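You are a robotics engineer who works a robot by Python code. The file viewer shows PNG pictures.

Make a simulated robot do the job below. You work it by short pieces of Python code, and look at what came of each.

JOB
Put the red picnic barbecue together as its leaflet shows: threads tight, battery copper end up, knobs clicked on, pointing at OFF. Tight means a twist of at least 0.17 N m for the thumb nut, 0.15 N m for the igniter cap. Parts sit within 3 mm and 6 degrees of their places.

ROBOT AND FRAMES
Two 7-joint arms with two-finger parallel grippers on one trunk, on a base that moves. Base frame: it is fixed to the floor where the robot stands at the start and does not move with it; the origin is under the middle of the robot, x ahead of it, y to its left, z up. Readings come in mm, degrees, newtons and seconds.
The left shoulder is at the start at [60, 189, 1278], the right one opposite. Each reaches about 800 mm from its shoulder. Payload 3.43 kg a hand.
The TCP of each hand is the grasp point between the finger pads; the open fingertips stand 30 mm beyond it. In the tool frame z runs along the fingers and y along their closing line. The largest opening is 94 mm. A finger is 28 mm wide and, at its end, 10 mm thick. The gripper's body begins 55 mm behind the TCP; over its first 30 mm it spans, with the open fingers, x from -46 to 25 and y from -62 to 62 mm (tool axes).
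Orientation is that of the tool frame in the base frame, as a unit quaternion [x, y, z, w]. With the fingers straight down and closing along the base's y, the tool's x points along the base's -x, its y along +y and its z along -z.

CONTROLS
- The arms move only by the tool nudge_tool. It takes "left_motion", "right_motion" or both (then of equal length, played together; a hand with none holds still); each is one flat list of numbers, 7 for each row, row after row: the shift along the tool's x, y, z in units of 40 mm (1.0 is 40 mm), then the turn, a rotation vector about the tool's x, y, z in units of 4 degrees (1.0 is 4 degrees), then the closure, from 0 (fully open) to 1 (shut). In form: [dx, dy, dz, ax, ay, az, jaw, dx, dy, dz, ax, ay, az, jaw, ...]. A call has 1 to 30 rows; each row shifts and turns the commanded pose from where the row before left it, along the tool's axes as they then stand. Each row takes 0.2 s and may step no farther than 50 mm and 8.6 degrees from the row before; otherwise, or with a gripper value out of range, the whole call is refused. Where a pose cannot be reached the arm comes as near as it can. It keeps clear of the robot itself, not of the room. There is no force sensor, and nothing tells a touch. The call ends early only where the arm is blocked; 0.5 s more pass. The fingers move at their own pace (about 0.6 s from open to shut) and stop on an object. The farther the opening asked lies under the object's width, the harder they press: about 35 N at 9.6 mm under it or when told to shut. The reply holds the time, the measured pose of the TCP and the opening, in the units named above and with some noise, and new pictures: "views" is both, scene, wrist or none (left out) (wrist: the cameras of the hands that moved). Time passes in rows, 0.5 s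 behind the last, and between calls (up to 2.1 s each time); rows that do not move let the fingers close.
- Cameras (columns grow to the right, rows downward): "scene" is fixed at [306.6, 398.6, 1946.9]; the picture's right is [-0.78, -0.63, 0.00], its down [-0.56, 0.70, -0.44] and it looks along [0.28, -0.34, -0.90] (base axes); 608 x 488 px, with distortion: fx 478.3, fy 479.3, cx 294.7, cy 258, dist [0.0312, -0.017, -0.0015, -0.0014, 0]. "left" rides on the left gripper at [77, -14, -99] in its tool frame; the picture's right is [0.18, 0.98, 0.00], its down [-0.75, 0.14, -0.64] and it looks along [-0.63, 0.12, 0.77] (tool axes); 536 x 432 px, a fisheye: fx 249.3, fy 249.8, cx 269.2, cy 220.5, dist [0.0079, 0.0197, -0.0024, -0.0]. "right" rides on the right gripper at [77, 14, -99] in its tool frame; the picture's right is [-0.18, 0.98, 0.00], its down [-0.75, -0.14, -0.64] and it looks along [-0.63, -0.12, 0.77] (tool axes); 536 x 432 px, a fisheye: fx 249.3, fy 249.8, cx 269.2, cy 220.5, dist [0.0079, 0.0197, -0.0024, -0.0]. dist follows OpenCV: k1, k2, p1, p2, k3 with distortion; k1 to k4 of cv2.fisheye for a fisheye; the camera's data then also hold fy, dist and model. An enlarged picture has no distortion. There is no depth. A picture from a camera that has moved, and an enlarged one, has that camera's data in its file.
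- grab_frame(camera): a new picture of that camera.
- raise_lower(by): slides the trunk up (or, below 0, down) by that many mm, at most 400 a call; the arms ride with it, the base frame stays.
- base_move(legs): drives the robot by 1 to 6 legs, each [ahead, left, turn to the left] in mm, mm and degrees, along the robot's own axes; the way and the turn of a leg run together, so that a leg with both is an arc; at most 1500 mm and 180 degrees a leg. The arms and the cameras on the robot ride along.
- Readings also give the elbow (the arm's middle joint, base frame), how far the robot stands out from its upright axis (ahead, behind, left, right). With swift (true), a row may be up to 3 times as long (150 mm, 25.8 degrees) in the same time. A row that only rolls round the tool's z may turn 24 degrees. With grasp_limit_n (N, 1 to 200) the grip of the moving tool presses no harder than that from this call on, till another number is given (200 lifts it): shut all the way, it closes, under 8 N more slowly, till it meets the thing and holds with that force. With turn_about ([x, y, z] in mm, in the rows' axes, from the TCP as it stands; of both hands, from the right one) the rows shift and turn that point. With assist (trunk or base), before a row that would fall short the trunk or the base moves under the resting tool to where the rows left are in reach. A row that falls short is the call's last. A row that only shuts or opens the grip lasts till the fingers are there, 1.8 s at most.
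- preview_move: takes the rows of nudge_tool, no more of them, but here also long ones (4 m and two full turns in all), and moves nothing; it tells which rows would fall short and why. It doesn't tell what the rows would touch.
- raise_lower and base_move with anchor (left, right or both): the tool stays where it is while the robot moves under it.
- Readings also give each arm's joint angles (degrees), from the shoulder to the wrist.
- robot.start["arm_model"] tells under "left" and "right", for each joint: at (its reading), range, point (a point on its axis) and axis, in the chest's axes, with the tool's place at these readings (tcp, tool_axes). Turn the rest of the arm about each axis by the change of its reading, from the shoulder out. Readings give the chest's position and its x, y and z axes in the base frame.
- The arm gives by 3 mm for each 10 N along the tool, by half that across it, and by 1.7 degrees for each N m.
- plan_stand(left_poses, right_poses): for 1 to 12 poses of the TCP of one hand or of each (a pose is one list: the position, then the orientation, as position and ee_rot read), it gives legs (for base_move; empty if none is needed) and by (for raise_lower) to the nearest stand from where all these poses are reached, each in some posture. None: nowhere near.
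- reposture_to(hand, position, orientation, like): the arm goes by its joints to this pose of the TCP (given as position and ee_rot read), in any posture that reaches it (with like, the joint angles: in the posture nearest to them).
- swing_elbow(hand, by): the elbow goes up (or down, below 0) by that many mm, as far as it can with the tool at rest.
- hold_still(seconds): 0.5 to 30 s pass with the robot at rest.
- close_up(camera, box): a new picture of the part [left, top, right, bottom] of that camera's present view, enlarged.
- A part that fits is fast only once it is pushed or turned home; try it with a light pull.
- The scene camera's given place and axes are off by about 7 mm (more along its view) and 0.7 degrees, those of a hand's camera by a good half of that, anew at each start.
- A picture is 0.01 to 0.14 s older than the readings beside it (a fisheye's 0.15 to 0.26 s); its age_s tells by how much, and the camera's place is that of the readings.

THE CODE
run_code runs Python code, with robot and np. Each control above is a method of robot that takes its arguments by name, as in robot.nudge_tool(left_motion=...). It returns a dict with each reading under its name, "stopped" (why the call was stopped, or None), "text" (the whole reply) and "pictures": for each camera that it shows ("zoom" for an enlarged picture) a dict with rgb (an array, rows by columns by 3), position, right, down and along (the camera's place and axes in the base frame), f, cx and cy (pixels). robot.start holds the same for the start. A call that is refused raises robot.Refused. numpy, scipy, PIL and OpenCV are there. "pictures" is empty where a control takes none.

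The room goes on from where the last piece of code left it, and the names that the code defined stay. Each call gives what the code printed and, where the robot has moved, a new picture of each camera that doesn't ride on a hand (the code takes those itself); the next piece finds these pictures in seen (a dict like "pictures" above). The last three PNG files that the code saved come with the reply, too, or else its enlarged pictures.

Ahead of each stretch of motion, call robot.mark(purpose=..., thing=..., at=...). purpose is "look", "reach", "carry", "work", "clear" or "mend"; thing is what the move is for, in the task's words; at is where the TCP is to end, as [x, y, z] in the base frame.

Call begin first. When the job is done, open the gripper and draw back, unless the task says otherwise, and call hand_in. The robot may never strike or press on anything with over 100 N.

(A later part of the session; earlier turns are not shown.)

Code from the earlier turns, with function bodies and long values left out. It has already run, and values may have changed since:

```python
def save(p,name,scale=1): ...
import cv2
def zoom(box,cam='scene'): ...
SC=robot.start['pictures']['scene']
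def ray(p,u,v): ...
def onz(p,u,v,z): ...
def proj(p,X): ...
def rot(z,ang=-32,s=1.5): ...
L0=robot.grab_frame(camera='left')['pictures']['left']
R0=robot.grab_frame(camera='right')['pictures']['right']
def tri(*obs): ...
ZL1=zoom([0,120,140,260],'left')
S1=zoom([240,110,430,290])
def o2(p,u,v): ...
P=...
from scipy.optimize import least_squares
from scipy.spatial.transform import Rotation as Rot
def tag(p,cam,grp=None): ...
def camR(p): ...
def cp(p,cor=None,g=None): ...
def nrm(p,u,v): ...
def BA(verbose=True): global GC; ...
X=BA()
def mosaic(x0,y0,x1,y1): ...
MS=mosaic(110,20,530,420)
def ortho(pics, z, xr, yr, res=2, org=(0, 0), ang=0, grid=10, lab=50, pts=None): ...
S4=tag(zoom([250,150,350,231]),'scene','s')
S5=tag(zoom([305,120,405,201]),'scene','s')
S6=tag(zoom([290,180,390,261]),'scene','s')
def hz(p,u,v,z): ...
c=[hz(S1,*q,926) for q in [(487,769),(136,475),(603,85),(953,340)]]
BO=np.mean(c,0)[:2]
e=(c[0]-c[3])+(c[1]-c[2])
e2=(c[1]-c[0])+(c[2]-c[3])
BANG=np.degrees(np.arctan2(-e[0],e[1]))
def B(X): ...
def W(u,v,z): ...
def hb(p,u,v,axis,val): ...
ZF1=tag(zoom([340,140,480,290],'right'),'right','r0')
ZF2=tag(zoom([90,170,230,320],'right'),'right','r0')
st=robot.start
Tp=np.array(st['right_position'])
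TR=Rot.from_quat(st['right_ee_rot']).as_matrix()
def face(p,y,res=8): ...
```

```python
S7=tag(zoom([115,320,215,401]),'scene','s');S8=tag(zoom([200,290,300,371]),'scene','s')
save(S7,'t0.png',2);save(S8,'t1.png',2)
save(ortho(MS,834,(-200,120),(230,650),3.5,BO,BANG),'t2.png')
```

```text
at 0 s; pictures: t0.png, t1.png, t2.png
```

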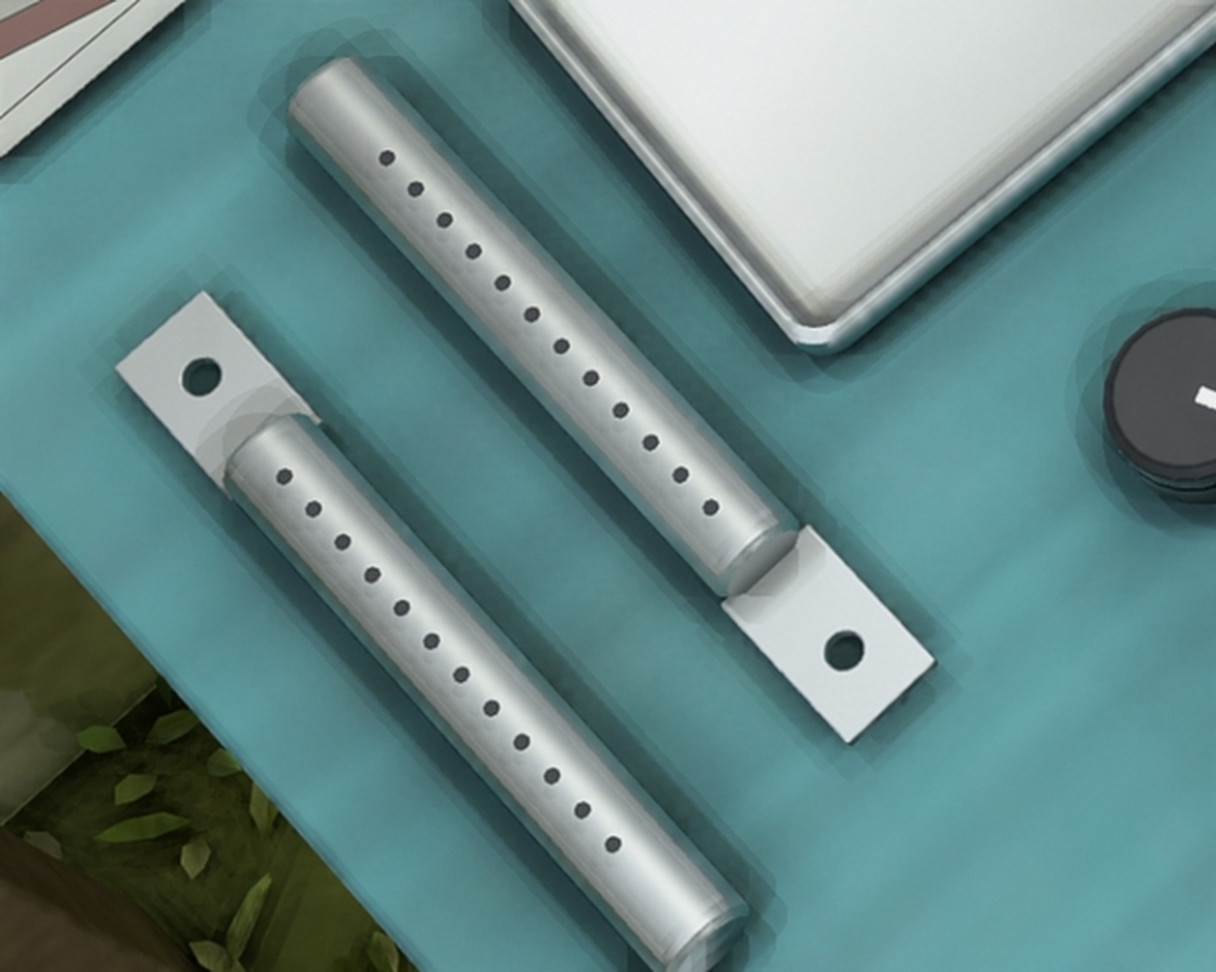

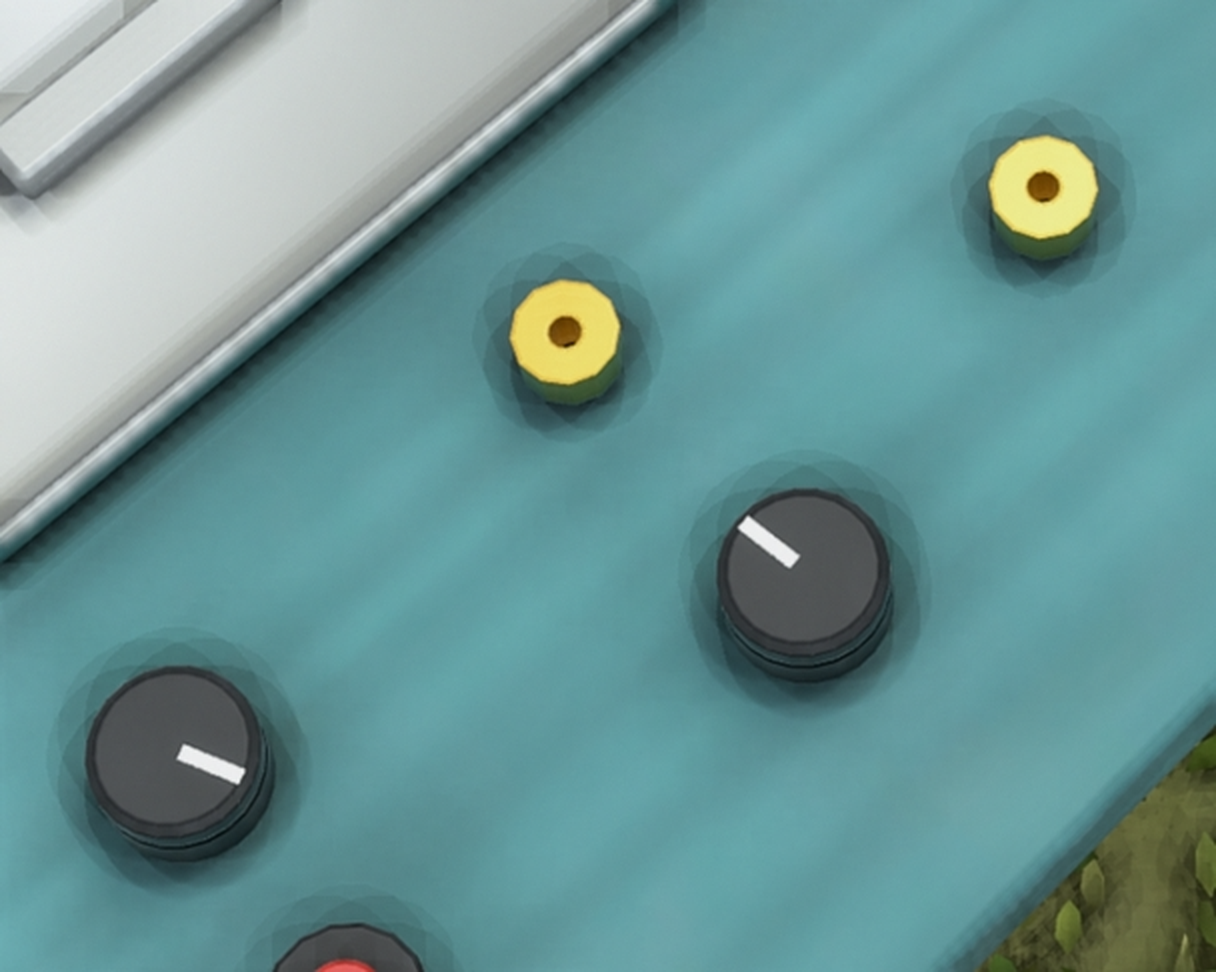

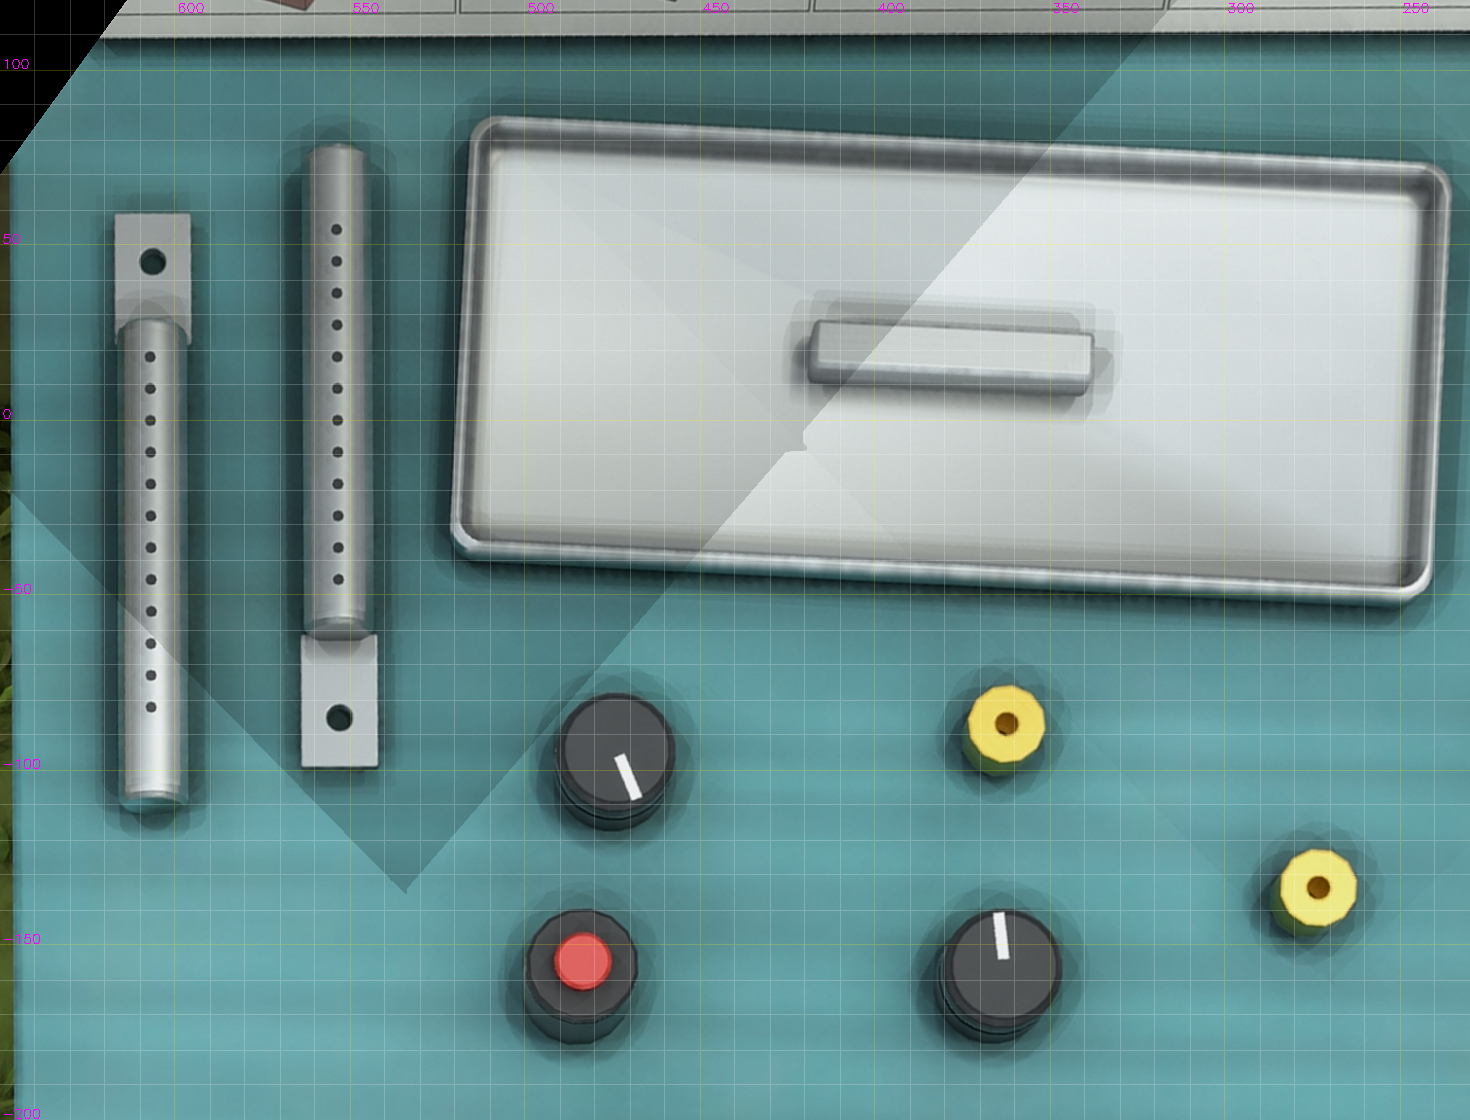

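```python
S9=tag(zoom([507,100,607,181]),'scene','s');save(S9,'t0.png',2)
save(ortho(MS,839,(-230,230),(-660,-150),3,BO,BANG),'t1.png')
save(ortho(MS,836,(100,350),(-300,330),2.5,BO,BANG),'t2.png')
```

```text
at 0 s; pictures: t0.png, t1.png, t2.png
```

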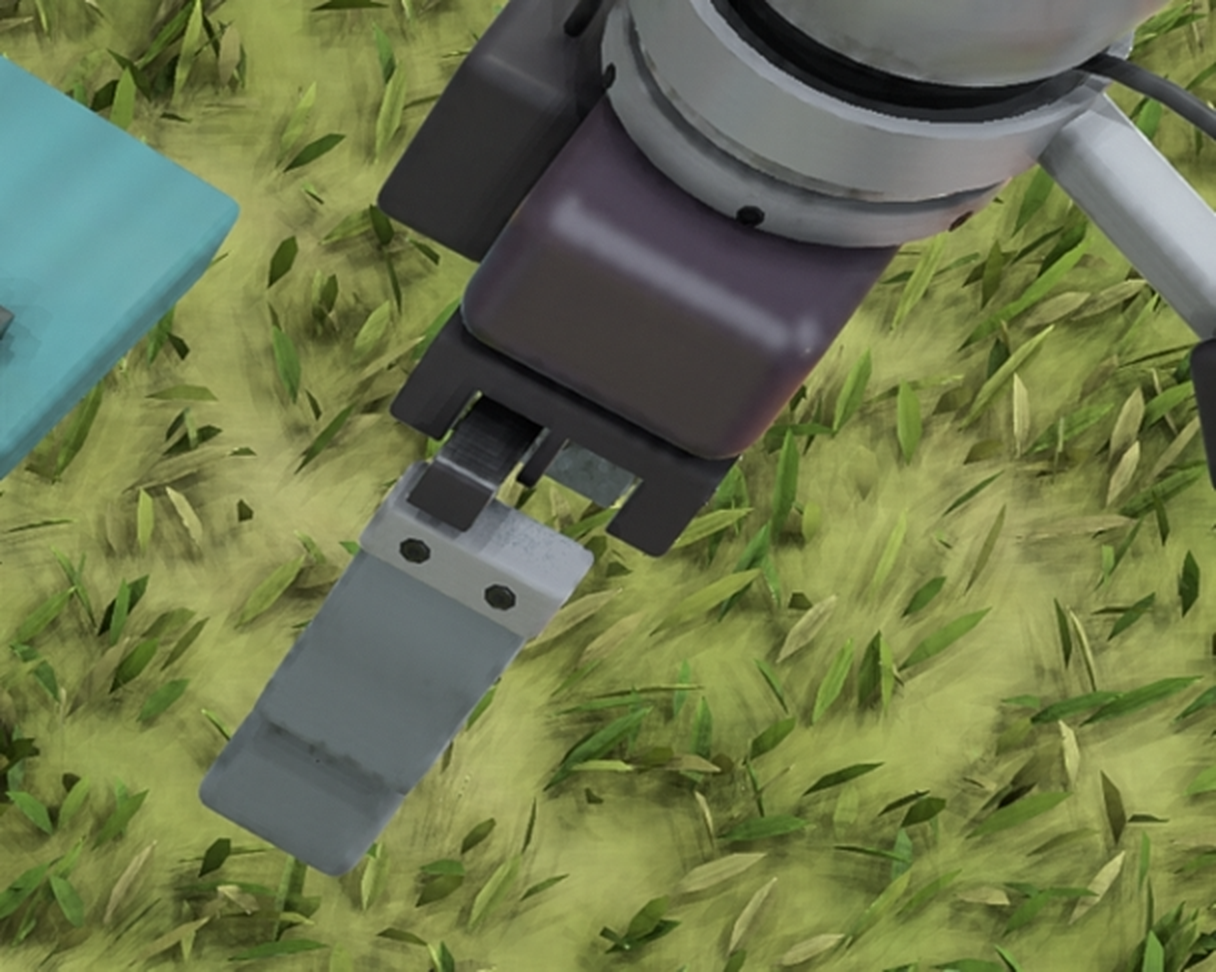

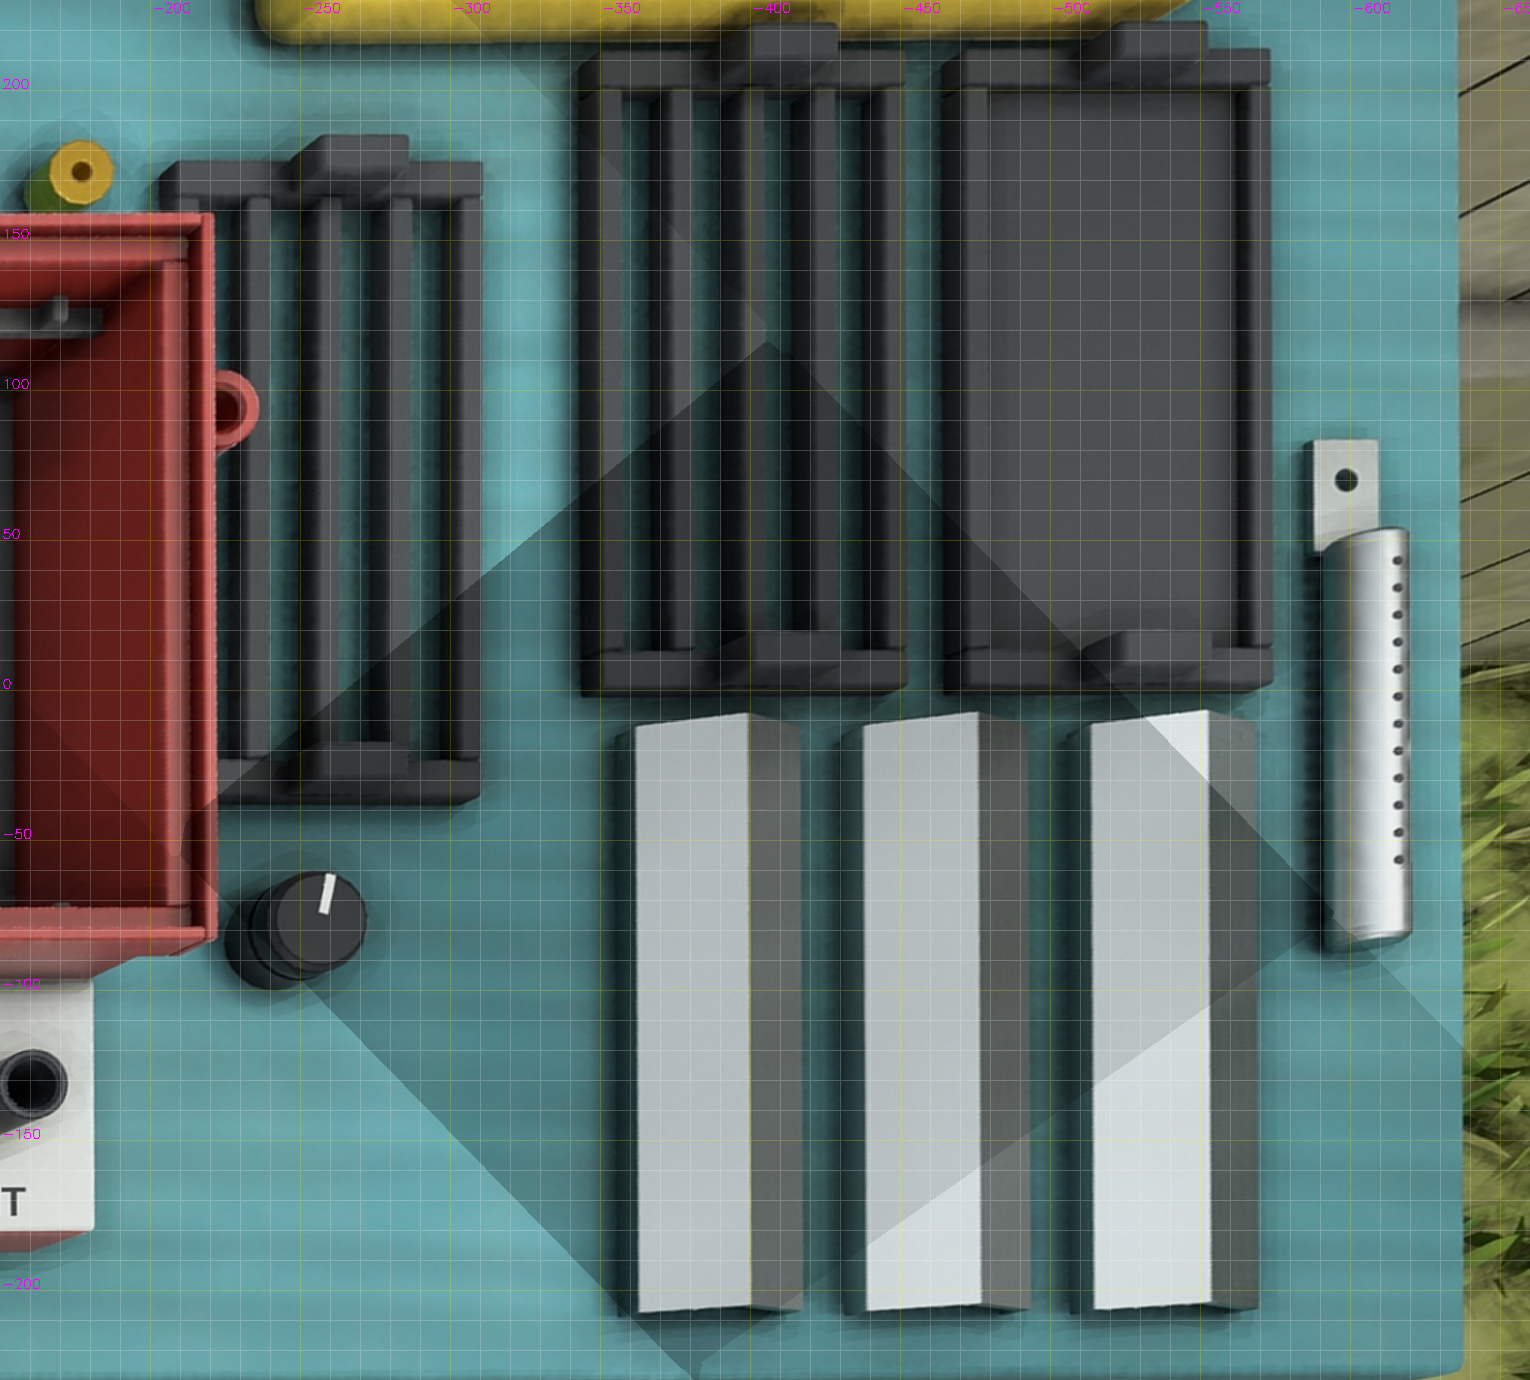

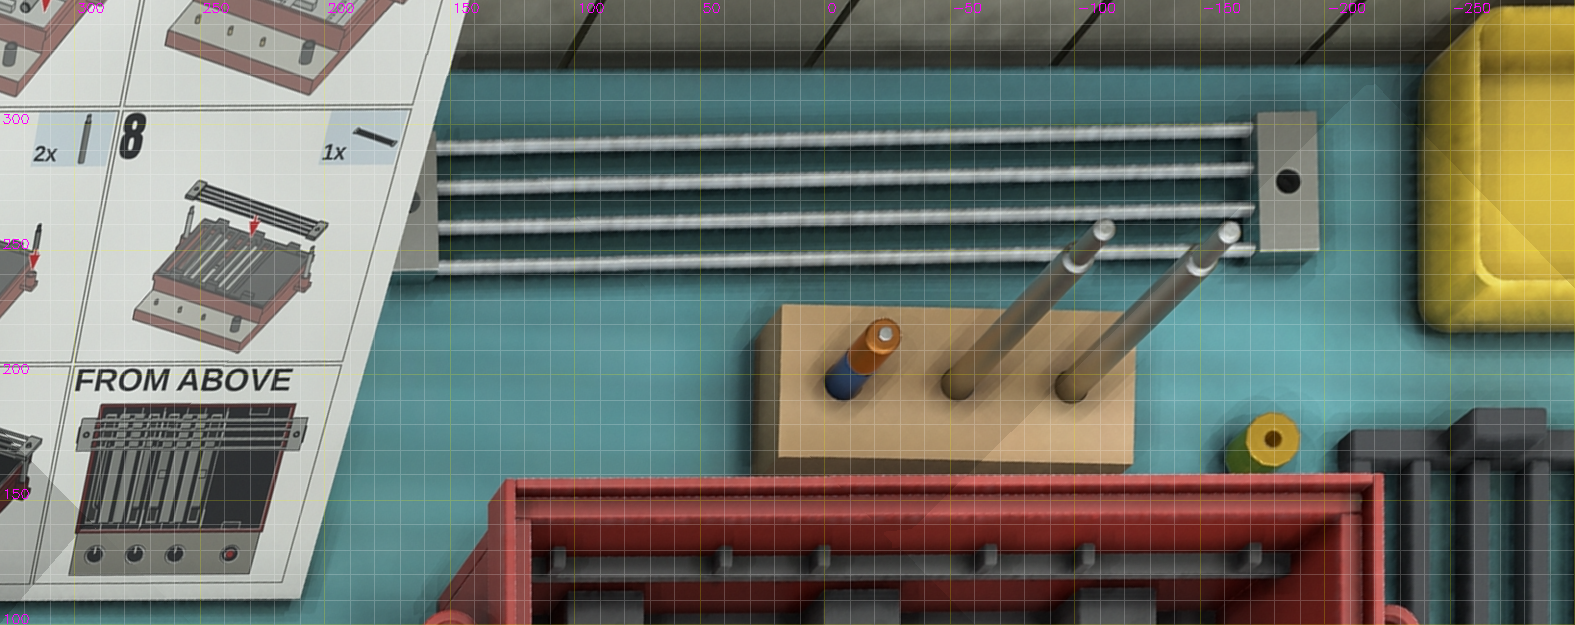

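```python
def side(ps,x=14,res=6,off=np.zeros(3)):
    ys=np.arange(-80,80,1/res);zs=np.arange(-65,40,1/res);YY,ZZ=np.meshgrid(ys,zs)
    Pw=(np.stack([np.full_like(YY,x),YY,ZZ],-1).reshape(-1,3)+off)@TR.T+Tp
    im=np.zeros((*YY.shape,3),np.uint8)
    for p in ps:
        q=proj(p,Pw).reshape(*YY.shape,2).astype(np.float32);t=cv2.remap(p['rgb'],q[...,0],q[...,1],cv2.INTER_CUBIC);im=np.maximum(im,t)
    for g in range(-80,80,10): cv2.line(im,(int((g+80)*res),0),(int((g+80)*res),800),(255,255,0),1);cv2.putText(im,str(g),(int((g+80)*res),12),0,.4,(255,0,0))
    for g in range(-60,40,10): cv2.line(im,(0,int((g+65)*res)),(1000,int((g+65)*res)),(255,255,0),1);cv2.putText(im,str(g),(0,int((g+65)*res)),0,.4,(255,0,0))
    return im
save(side([ZF1,ZF2],off=np.array([-2.4,2.5,-2])),'t0.png',1.4)
def Rdown(yaw=0,pitch=0,roll=0):
    # yaw about vertical (box frame, 0: closing along v, camera toward robot); pitch>0: fingers lean away (+u of the yawed frame)
    return Rot.from_euler('z',BANG+yaw,degrees=True)*Rot.from_euler('y',-pitch,degrees=True)*Rot.from_euler('x',roll,degrees=True)*Rot.from_quat([0,1,0,0])
def pose(u,v,z,yaw=0,pitch=0): return list(map(float,W(u,v,z)))+list(map(float,Rdown(yaw,pitch).as_quat()))
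LP=[pose(15,380,865,90),pose(-5,0,880,90),pose(-30,606,862),pose(0,553,862,180),pose(70,100,900),pose(70,0,900),pose(-160,485,870),pose(-151,119,920)]
RP=[pose(-10,-595,862),pose(70,-100,900),pose(165,-170,865),pose(-110,-540,862),pose(0,100,930),pose(5,-515,870,90),pose(184,-42,960)]
r=robot.plan_stand(left_poses=LP,right_poses=RP);print(r['text'])
r=robot.plan_stand(left_poses=LP[:1]);print(r['text'])
r=robot.plan_stand(right_poses=[pose(270,0,865,90)]);print(r['text'])
```

```text
legs: None
by: None
legs: [[150.0, 75.0, 0.0], [0.0, 0.0, -30.0]]
by: -100.0
legs: None
by: None
at 0 s; pictures: scene, t0.png
```

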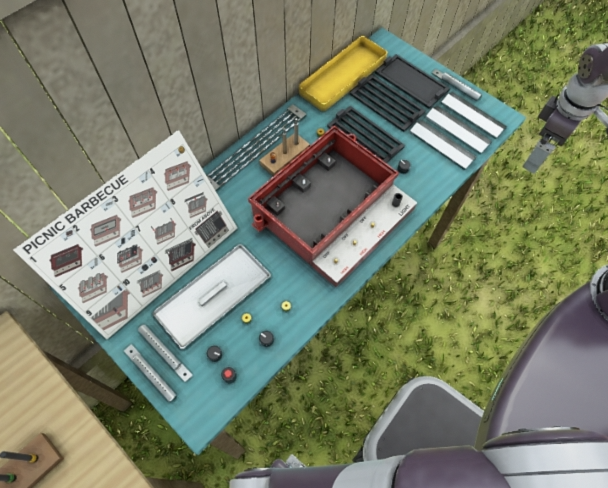

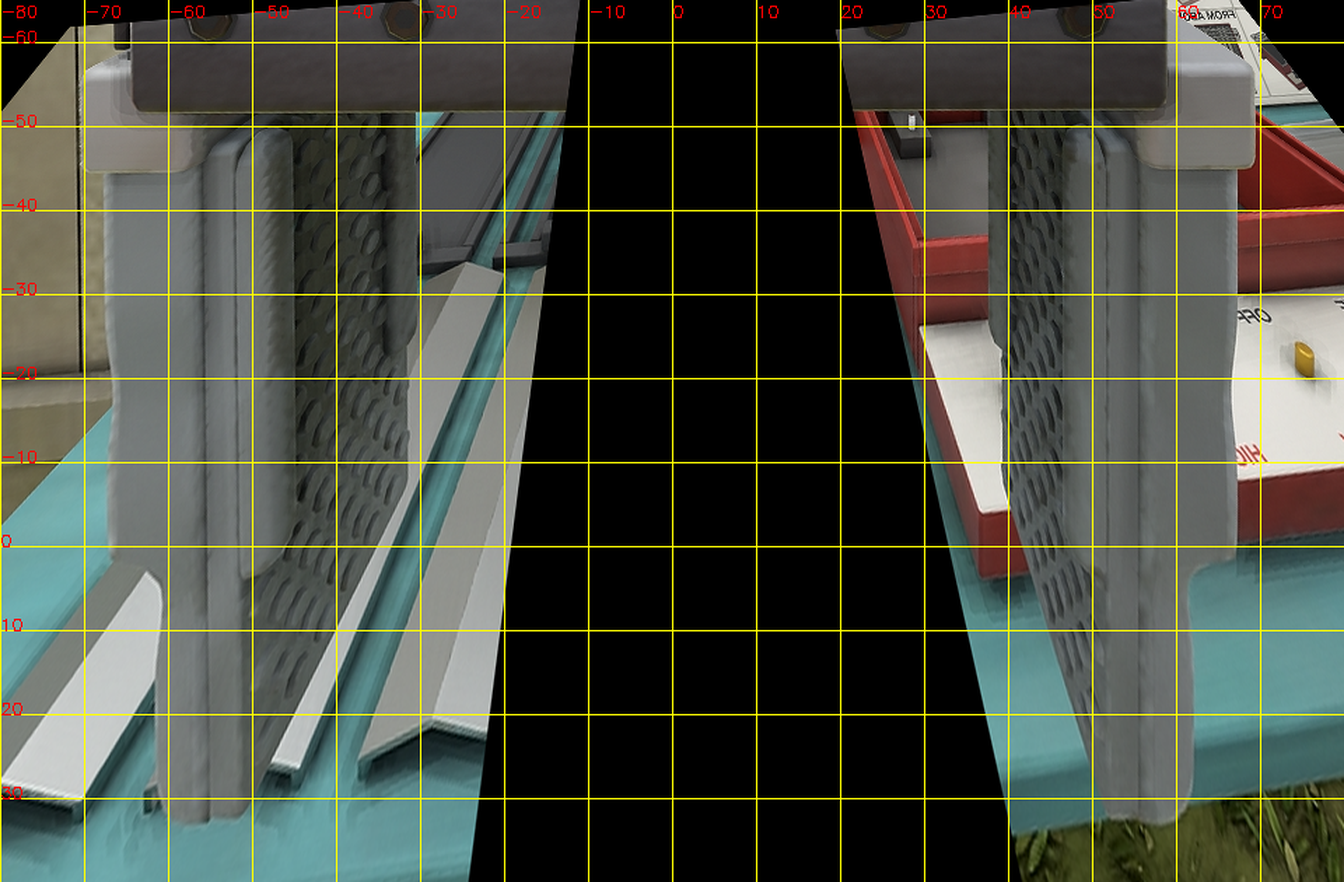

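```python
AM=robot.start['arm_model']
def fk(side_,q):
    m=AM[side_];R=np.eye(3);t=np.zeros(3);pts=[]
    for i in range(7):
        p=np.array(m['point'][i]);a=np.array(m['axis'][i]);pts.append(R@p+t)
        Ri=Rot.from_rotvec(a/np.linalg.norm(a)*np.radians(q[i]-m['at'][i])).as_matrix()
        t=R@(p-Ri@p)+t;R=R@Ri
    return R@np.array(m['tcp'])+t,R@np.array(m['tool_axes']).T,np.array(pts)
def ik(side_,pos,R,base,cz,q0=None,marg=3):
    # base: x,y,heading
    Rb=Rot.from_euler('z',base[2],degrees=True).as_matrix();pl=Rb.T@(np.array(pos)-np.array([base[0],base[1],cz]));Rl=Rb.T@R.as_matrix()
    rg=np.array(AM[side_]['range']);lo=rg[:,0]+marg;hi=rg[:,1]-marg
    def f(q):
        p,Rr,_=fk(side_,q);return np.concatenate([p-pl,3*np.degrees(Rot.from_matrix(Rr@Rl.T).as_rotvec())])
    best=None
    for j7 in ([None] if q0 is not None else [-90,90]):
        q=np.array(q0 if q0 is not None else [10,50,20,70,0,40,j7],float)
        s=least_squares(f,np.clip(q,lo+.1,hi-.1),bounds=(lo,hi),max_nfev=40)
        if best is None or s.cost<best.cost: best=s
    return best.x.round(0),round(float(np.sqrt(2*best.cost)),1)
for u in (70,120,160,200,240):
    r=robot.plan_stand(right_poses=[pose(u,0,865,0)]);print(u,r['legs'],r['by'])
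for u in (0,40,70,120,160):
    r=robot.plan_stand(right_poses=[pose(u,-189,865,0)],left_poses=[pose(u,189,865,0)]);print('both',u,r['legs'],r['by'])
print(B([0,0,0]))
```

```text
70 [[150.0, 75.0, 0.0], [0.0, 0.0, 60.0]] -200.0
120 [[150.0, -225.0, 0.0], [0.0, 0.0, 90.0]] -200.0
160 [[225.0, 150.0, 0.0], [0.0, 0.0, 60.0]] -200.0
200 None None
240 None None
both 0 [[150.0, 0.0, 0.0], [0.0, 0.0, -15.0]] -100.0
both 40 None None
both 70 None None
both 120 None None
both 160 None None
[-705.52656295  126.76137376    0.        ]
at 0 s; pictures: scene
```

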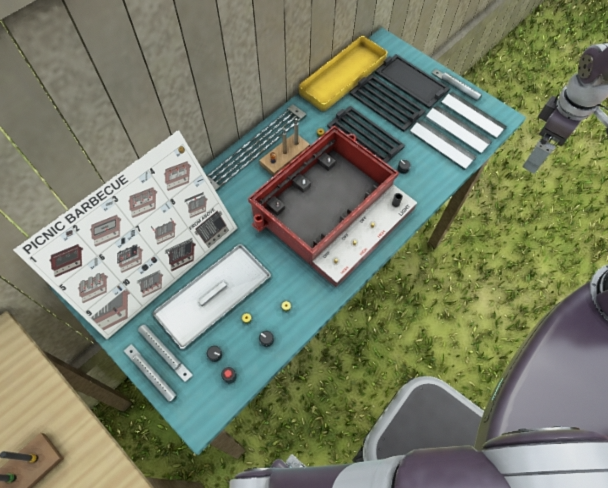

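```python
def avgzoom(box,n=6,cam='scene'):
    zs=[zoom(box,cam) for _ in range(n)];p=dict(zs[0]);p['rgb']=np.mean([z['rgb'] for z in zs],0).astype(np.uint8);return p
# leaflet corners in the first enlarged picture
ZA=zoom([10,120,250,345])
cs=np.float32([[54,280],[408,22],[535,237],[252,472]])
Hm=cv2.getPerspectiveTransform(np.float32([[0,0],[420,0],[420,297],[0,297]]),cs)
def leaf(x0,y0,x1,y1,res=8):
    g=np.stack(np.meshgrid(np.arange(x0,x1,1/res),np.arange(y0,y1,1/res)),-1).astype(np.float32)
    q=cv2.perspectiveTransform(g.reshape(-1,1,2),Hm).reshape(g.shape)
    n=(q-[ZA['cx'],ZA['cy']])/ZA['f'];c=n.reshape(-1,2).mean(0)*SC['f']+[SC['cx'],SC['cy']]
    z=avgzoom([max(0,c[0]-50),c[1]-40,max(0,c[0]-50)+100,c[1]+41])
    m=(n*z['f']+[z['cx'],z['cy']]).astype(np.float32)
    return cv2.remap(z['rgb'],m[...,0],m[...,1],cv2.INTER_CUBIC)
save(leaf(305,200,415,295,10),'t0.png')
save(np.hstack([leaf(105,40,215,125,7),leaf(305,40,415,125,7)]),'t1.png')
save(np.hstack([leaf(105,120,215,205,7),leaf(205,200,315,285,7)]),'t2.png')
```

```text
at 0 s; pictures: t0.png, t1.png, t2.png
```

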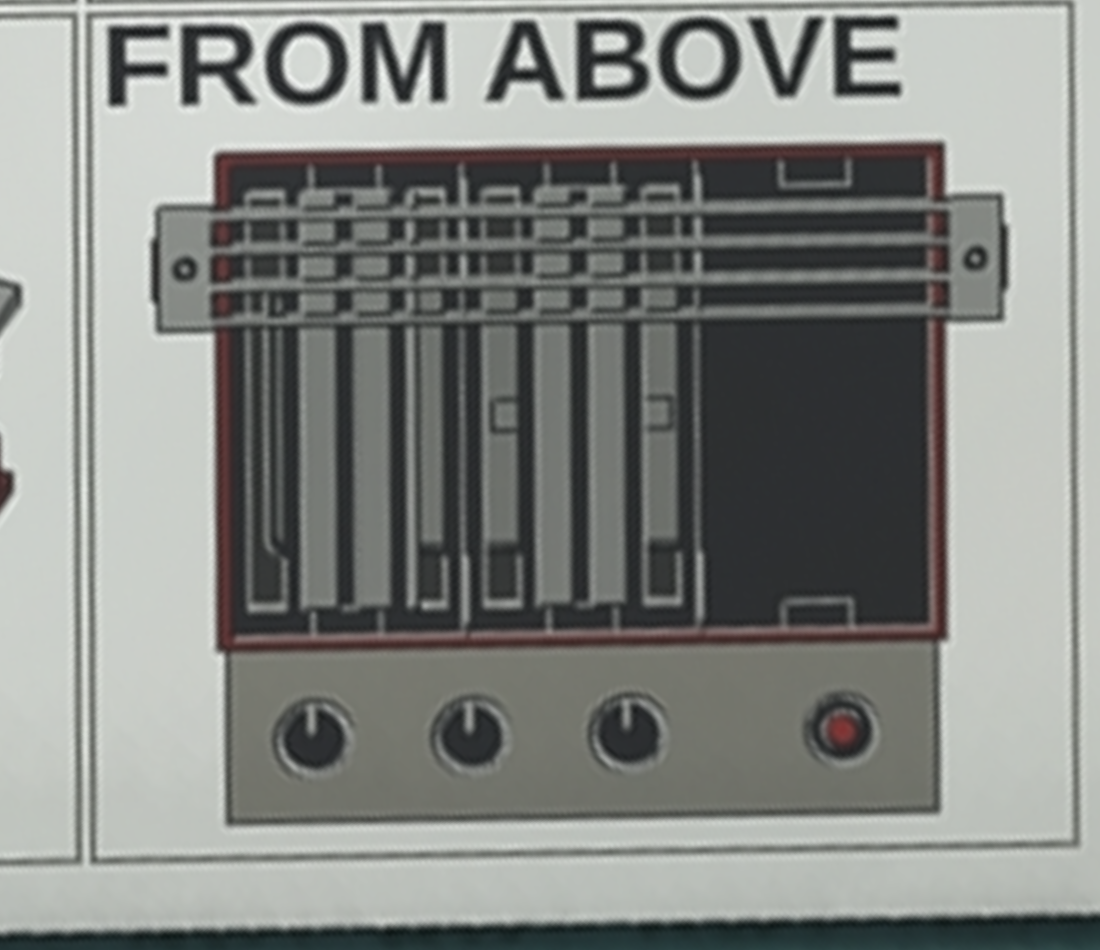

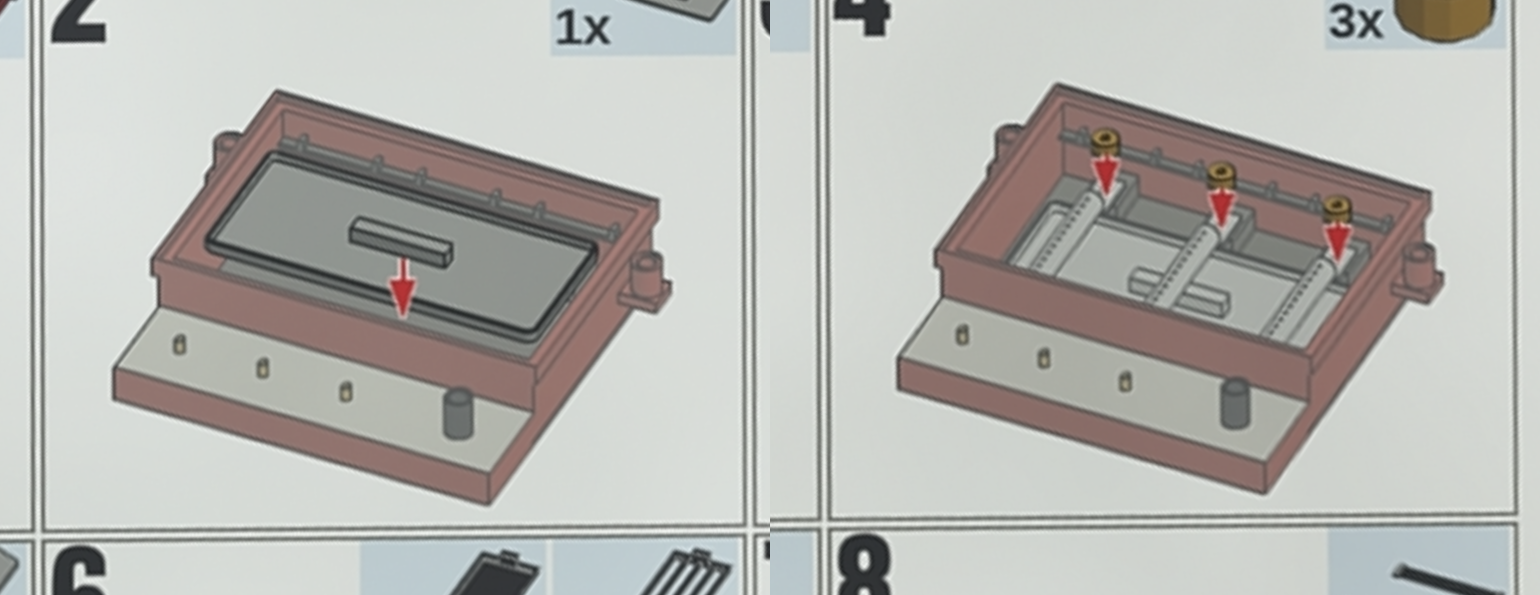

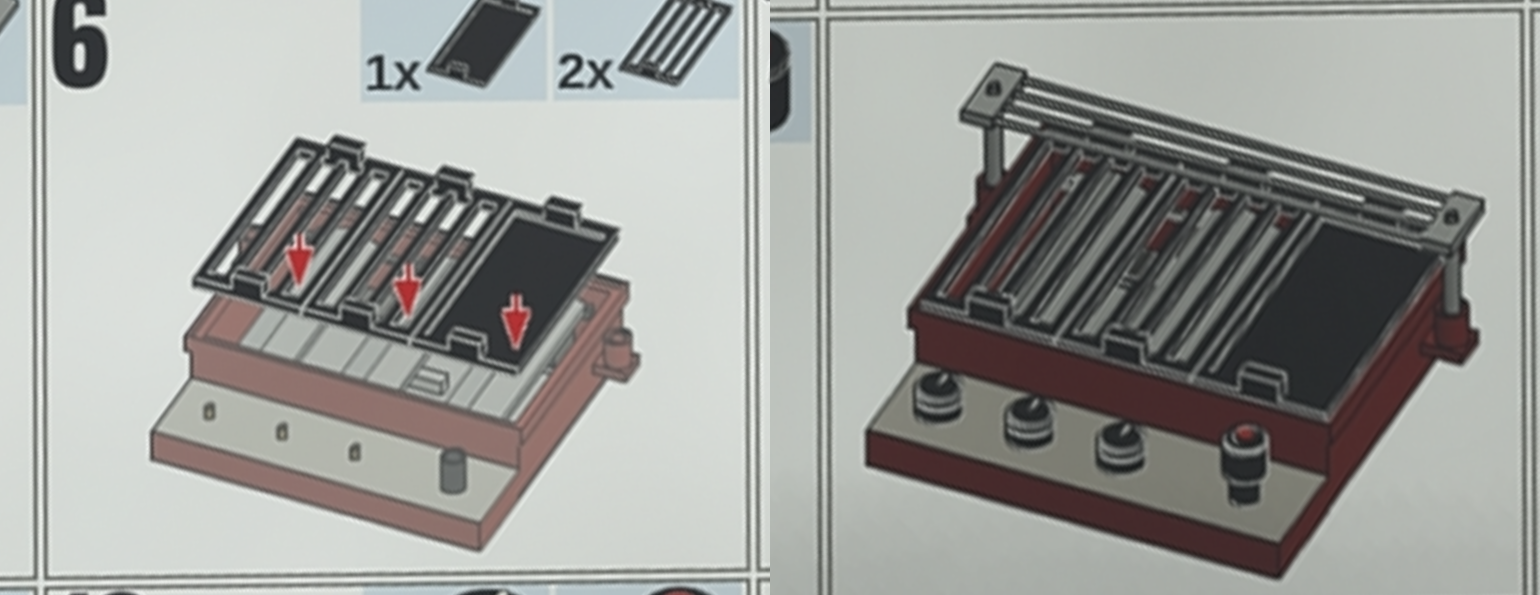

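```python
BANG=-4.9
tgt=W(-425,0,0);print(tgt)
for s_,pp in (('left',LP),('right',RP)):
    for q in pp: print(s_,B(q[:3]).round(0),ik(s_,q[:3],Rot.from_quat(q[3:]),[tgt[0],tgt[1],BANG],1278))
```

```text
[ 267.89671062 -153.11901858    0.        ]
left [ 17. 380. 865.] (array([27., 67., 21., 73., -0., 19., 63.]), 0.0)
left [ -5.   0. 880.] (array([-28.,  59.,  29.,  76.,   0.,  17., 117.]), 0.0)
left [-27. 606. 862.] (array([ 51.,  91.,   7.,  33.,  -0.,  49., -51.]), 0.0)
left [  2. 553. 862.] (array([ 41.,  90., -12.,  70., 161., -28., -25.]), 30.9)
left [ 70. 100. 900.] (array([-12.,  60.,  26.,  69.,   0.,  25.,  11.]), 0.0)
left [ 70.  -0. 900.] (array([-23.,  56.,  53.,  30.,   0.,  41.,  23.]), 0.0)
left [-158.  486.  870.] (array([ 55.,  58.,  28.,  87.,  -0.,   7., -55.]), 0.0)
left [-151.  120.  920.] (array([-18.,  12.,  79.,  89.,  45.,   0., -27.]), 0.0)
right [ -12. -595.  862.] (array([ 49.,  93.,   3.,  36.,  -0.,  48., -49.]), 0.0)
right [  70. -100.  900.] (array([-11.,  65.,  14.,  78.,   0.,  23.,  12.]), 0.0)
right [ 164. -171.  865.] (array([-2., 87., 11., 36.,  0., 46.,  2.]), 0.0)
right [-112. -540.  862.] (array([ 54.,  66.,  25.,  68.,  -0.,  21., -54.]), 0.0)
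right [  0. 100. 930.] (array([-38.,  60.,  21.,  68.,   0.,  31.,  38.]), 0.0)
right [   3. -515.  870.] (array([  41.,   76.,   16.,   54.,   -0.,   34., -131.]), 0.0)
right [184. -43. 960.] (array([-15.,  87., -12.,  52.,   0.,  52.,  15.]), 6.3)
at 0 s; pictures: none, as the robot has not moved
```

```python
tgt=W(-420,0,0);d=Rot.from_euler('z',-BANG/2,degrees=True).apply([tgt[0]-2,tgt[1]+1.5,0])
robot.mark(purpose='reach',thing='drip tray',at=list(map(float,W(-96,427,1185))))
r=robot.base_move(legs=[[float(d[0]),float(d[1]),BANG]]);print(r['text'])
ST=r
def look(cam,boxes=()):
    r=robot.grab_frame(camera=cam);p=tag(r['pictures'][cam],cam)
    if cam=='scene': p['grp']='s'
    out=[p]
    for b in boxes: out.append(tag(zoom(b,cam),cam,p['grp']))
    return out
L1,=look('left');R1,=look('right');save(L1,'t0.png',2);save(R1,'t1.png',2)
```

```text
time_s: 6.0
left_position: [514.8, 319.9, 1185.9]
left_ee_rot: [0.024, 1.0, 0.0, 0.0]
left_opening: 94.1
left_joint angles: [41.6, 18.7, 3.9, 113.2, -0.1, 44.2, -41.5]
left_elbow: [345.7, 186.8, 1561.8]
right_position: [459.9, -542.6, 1133.1]
right_ee_rot: [0.024, 1.0, 0.001, -0.001]
right_opening: 94.0
right_joint angles: [44.4, 19.0, 16.1, 109.3, -0.1, 35.7, -44.3]
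right_elbow: [333.7, -405.7, 1535.9]
trunk travel left (down, up): [-850.0, 140.0]
robot x, y, heading: [161.8, -86.2, -3.0]
stands out: [383.0, 258.0, 488.0, 501.0]
chest position: [167.6, -89.0, 1278.3]
chest axes: [[0.9988, -0.0492, -0.001], [0.0492, 0.9988, 0.0001], [0.001, -0.0001, 1.0]]
stopped in leg 1: the robot was blocked (the scanner: something stands in the base's way); the commanded pose is now the measured one
at 6 s; pictures: scene, t0.png, t1.png
```

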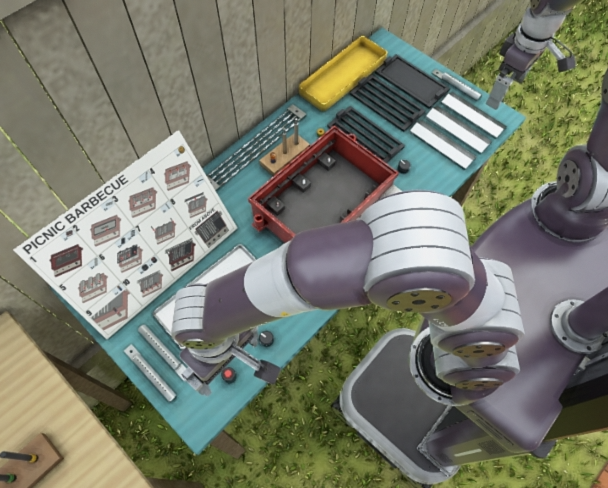

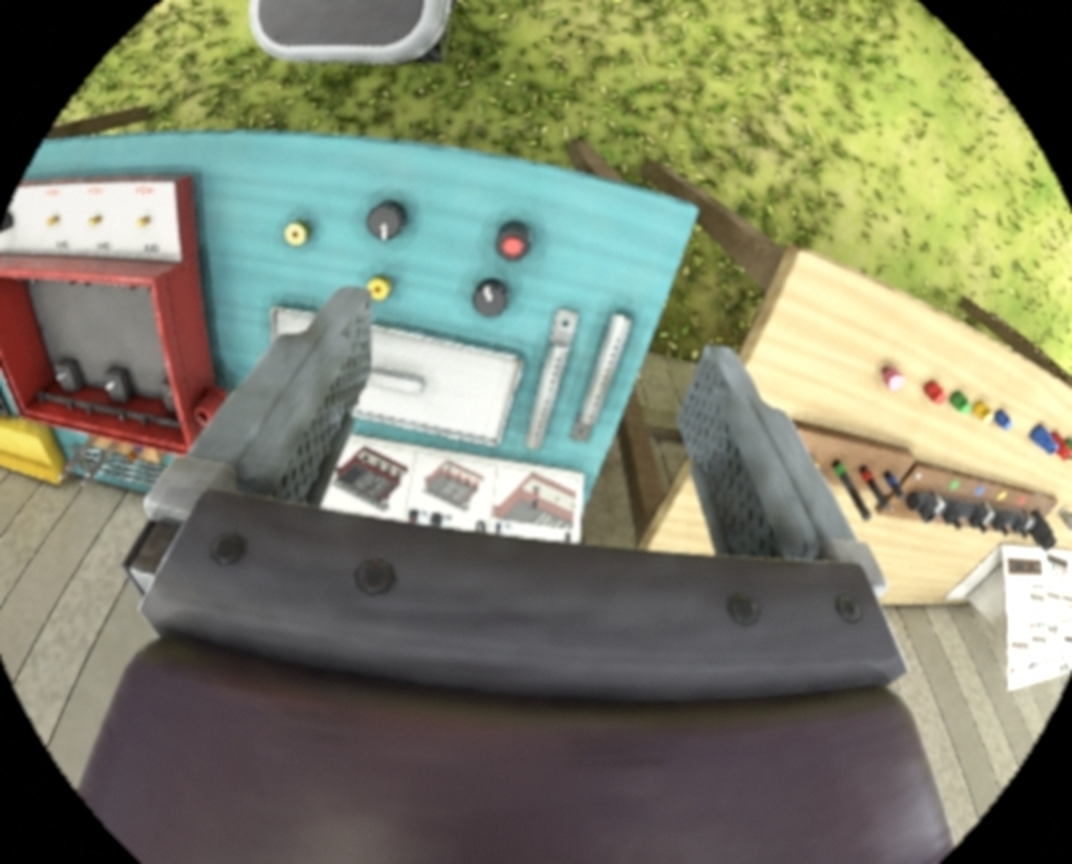

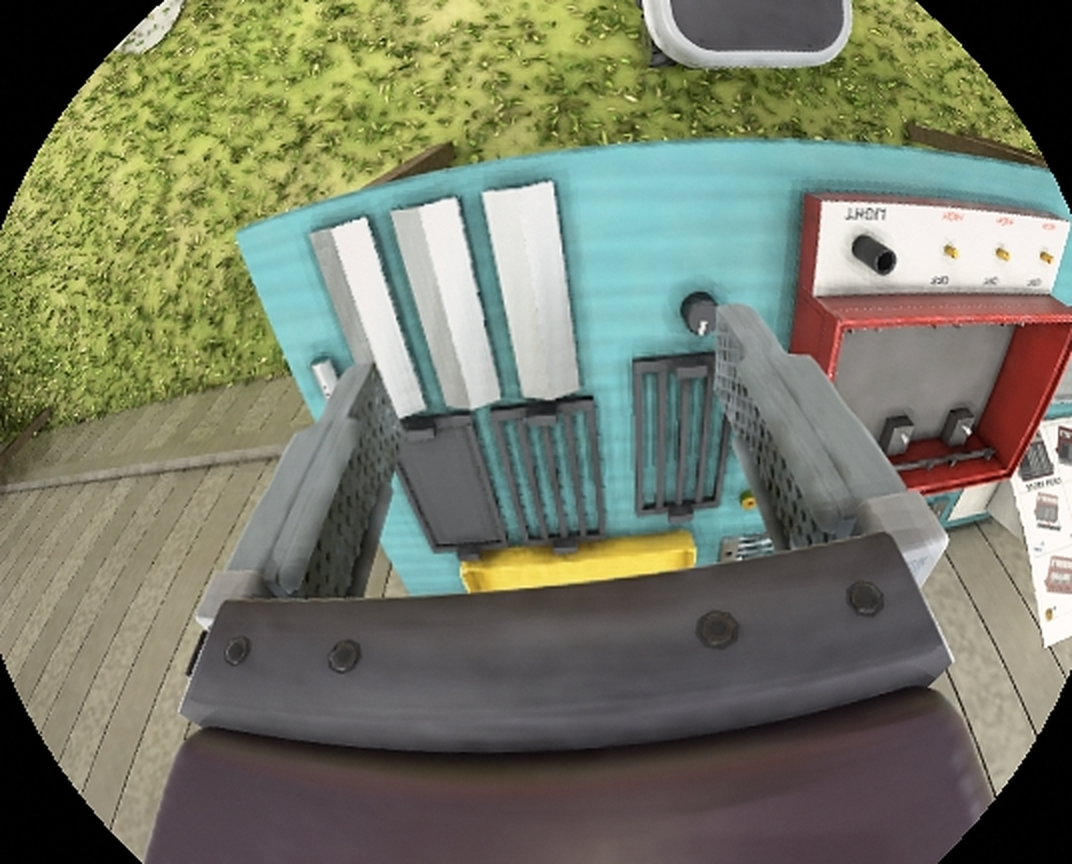

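```python
def basepose(r):
    a=np.array(r['chest axes'])[0];return np.array([r['chest position'][0],r['chest position'][1],np.degrees(np.arctan2(a[1],a[0]))])
def after(legs,b=None):
    b=np.array(basepose(ST) if b is None else b)
    for l in legs:
        a=np.radians(b[2]+l[2]/2);b[:2]+=[l[0]*np.cos(a)-l[1]*np.sin(a),l[0]*np.sin(a)+l[1]*np.cos(a)];b[2]+=l[2]
    q=B([b[0],b[1],0]);return q[:2].round(0),round(b[2]-BANG,1)
print(after([]))
def ps(**k):
    r=robot.plan_stand(**k);return (after(r['legs']),r['by']) if r['legs'] is not None else None
for u in (70,100,130,160,190,220,250):
    print(u,ps(right_poses=[pose(u,0,865,0)]),ps(left_poses=[pose(u,0,865,0)]))
for u in (40,70,85,100,120):
    print('both',u,ps(right_poses=[pose(u,-134,865,0)],left_poses=[pose(u,244,865,0)]))
print('left set',ps(left_poses=[pose(15,380,865,90),pose(-5,0,880,90),pose(-30,606,862),pose(70,100,900),pose(70,0,900)]))
print('right set',ps(right_poses=RP))
for pt in (15,30,45): print('rack',pt,ps(right_poses=[pose(262,0,865,0,pt)]))
```

```text
(array([-530.,   55.]), np.float64(2.1))
70 ((array([-605.,   53.]), np.float64(62.1)), -200.0) ((array([-530.,   55.]), np.float64(-87.9)), 0.0)
100 ((array([-530.,   55.]), np.float64(92.1)), -100.0) ((array([-530.,   55.]), np.float64(-87.9)), -100.0)
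130 ((array([-528.,  -20.]), np.float64(92.1)), -200.0) ((array([-530.,   55.]), np.float64(-87.9)), -200.0)
160 ((array([-528.,  -20.]), np.float64(92.1)), -200.0) ((array([-530.,   55.]), np.float64(-87.9)), -200.0)
190 None ((array([-530.,   55.]), np.float64(-87.9)), -200.0)
220 None None
250 None None
both 40 ((array([-530.,   55.]), np.float64(2.1)), -200.0)
both 70 ((array([-530.,   55.]), np.float64(2.1)), -100.0)
both 85 None
both 100 None
both 120 None
left set ((array([-611.,  202.]), np.float64(-57.9)), -100.0)
right set None
rack 15 None
rack 30 ((array([-528.,  -20.]), np.float64(92.1)), -200.0)
rack 45 ((array([-528.,  -20.]), np.float64(92.1)), -200.0)
at 6 s; pictures: scene
```

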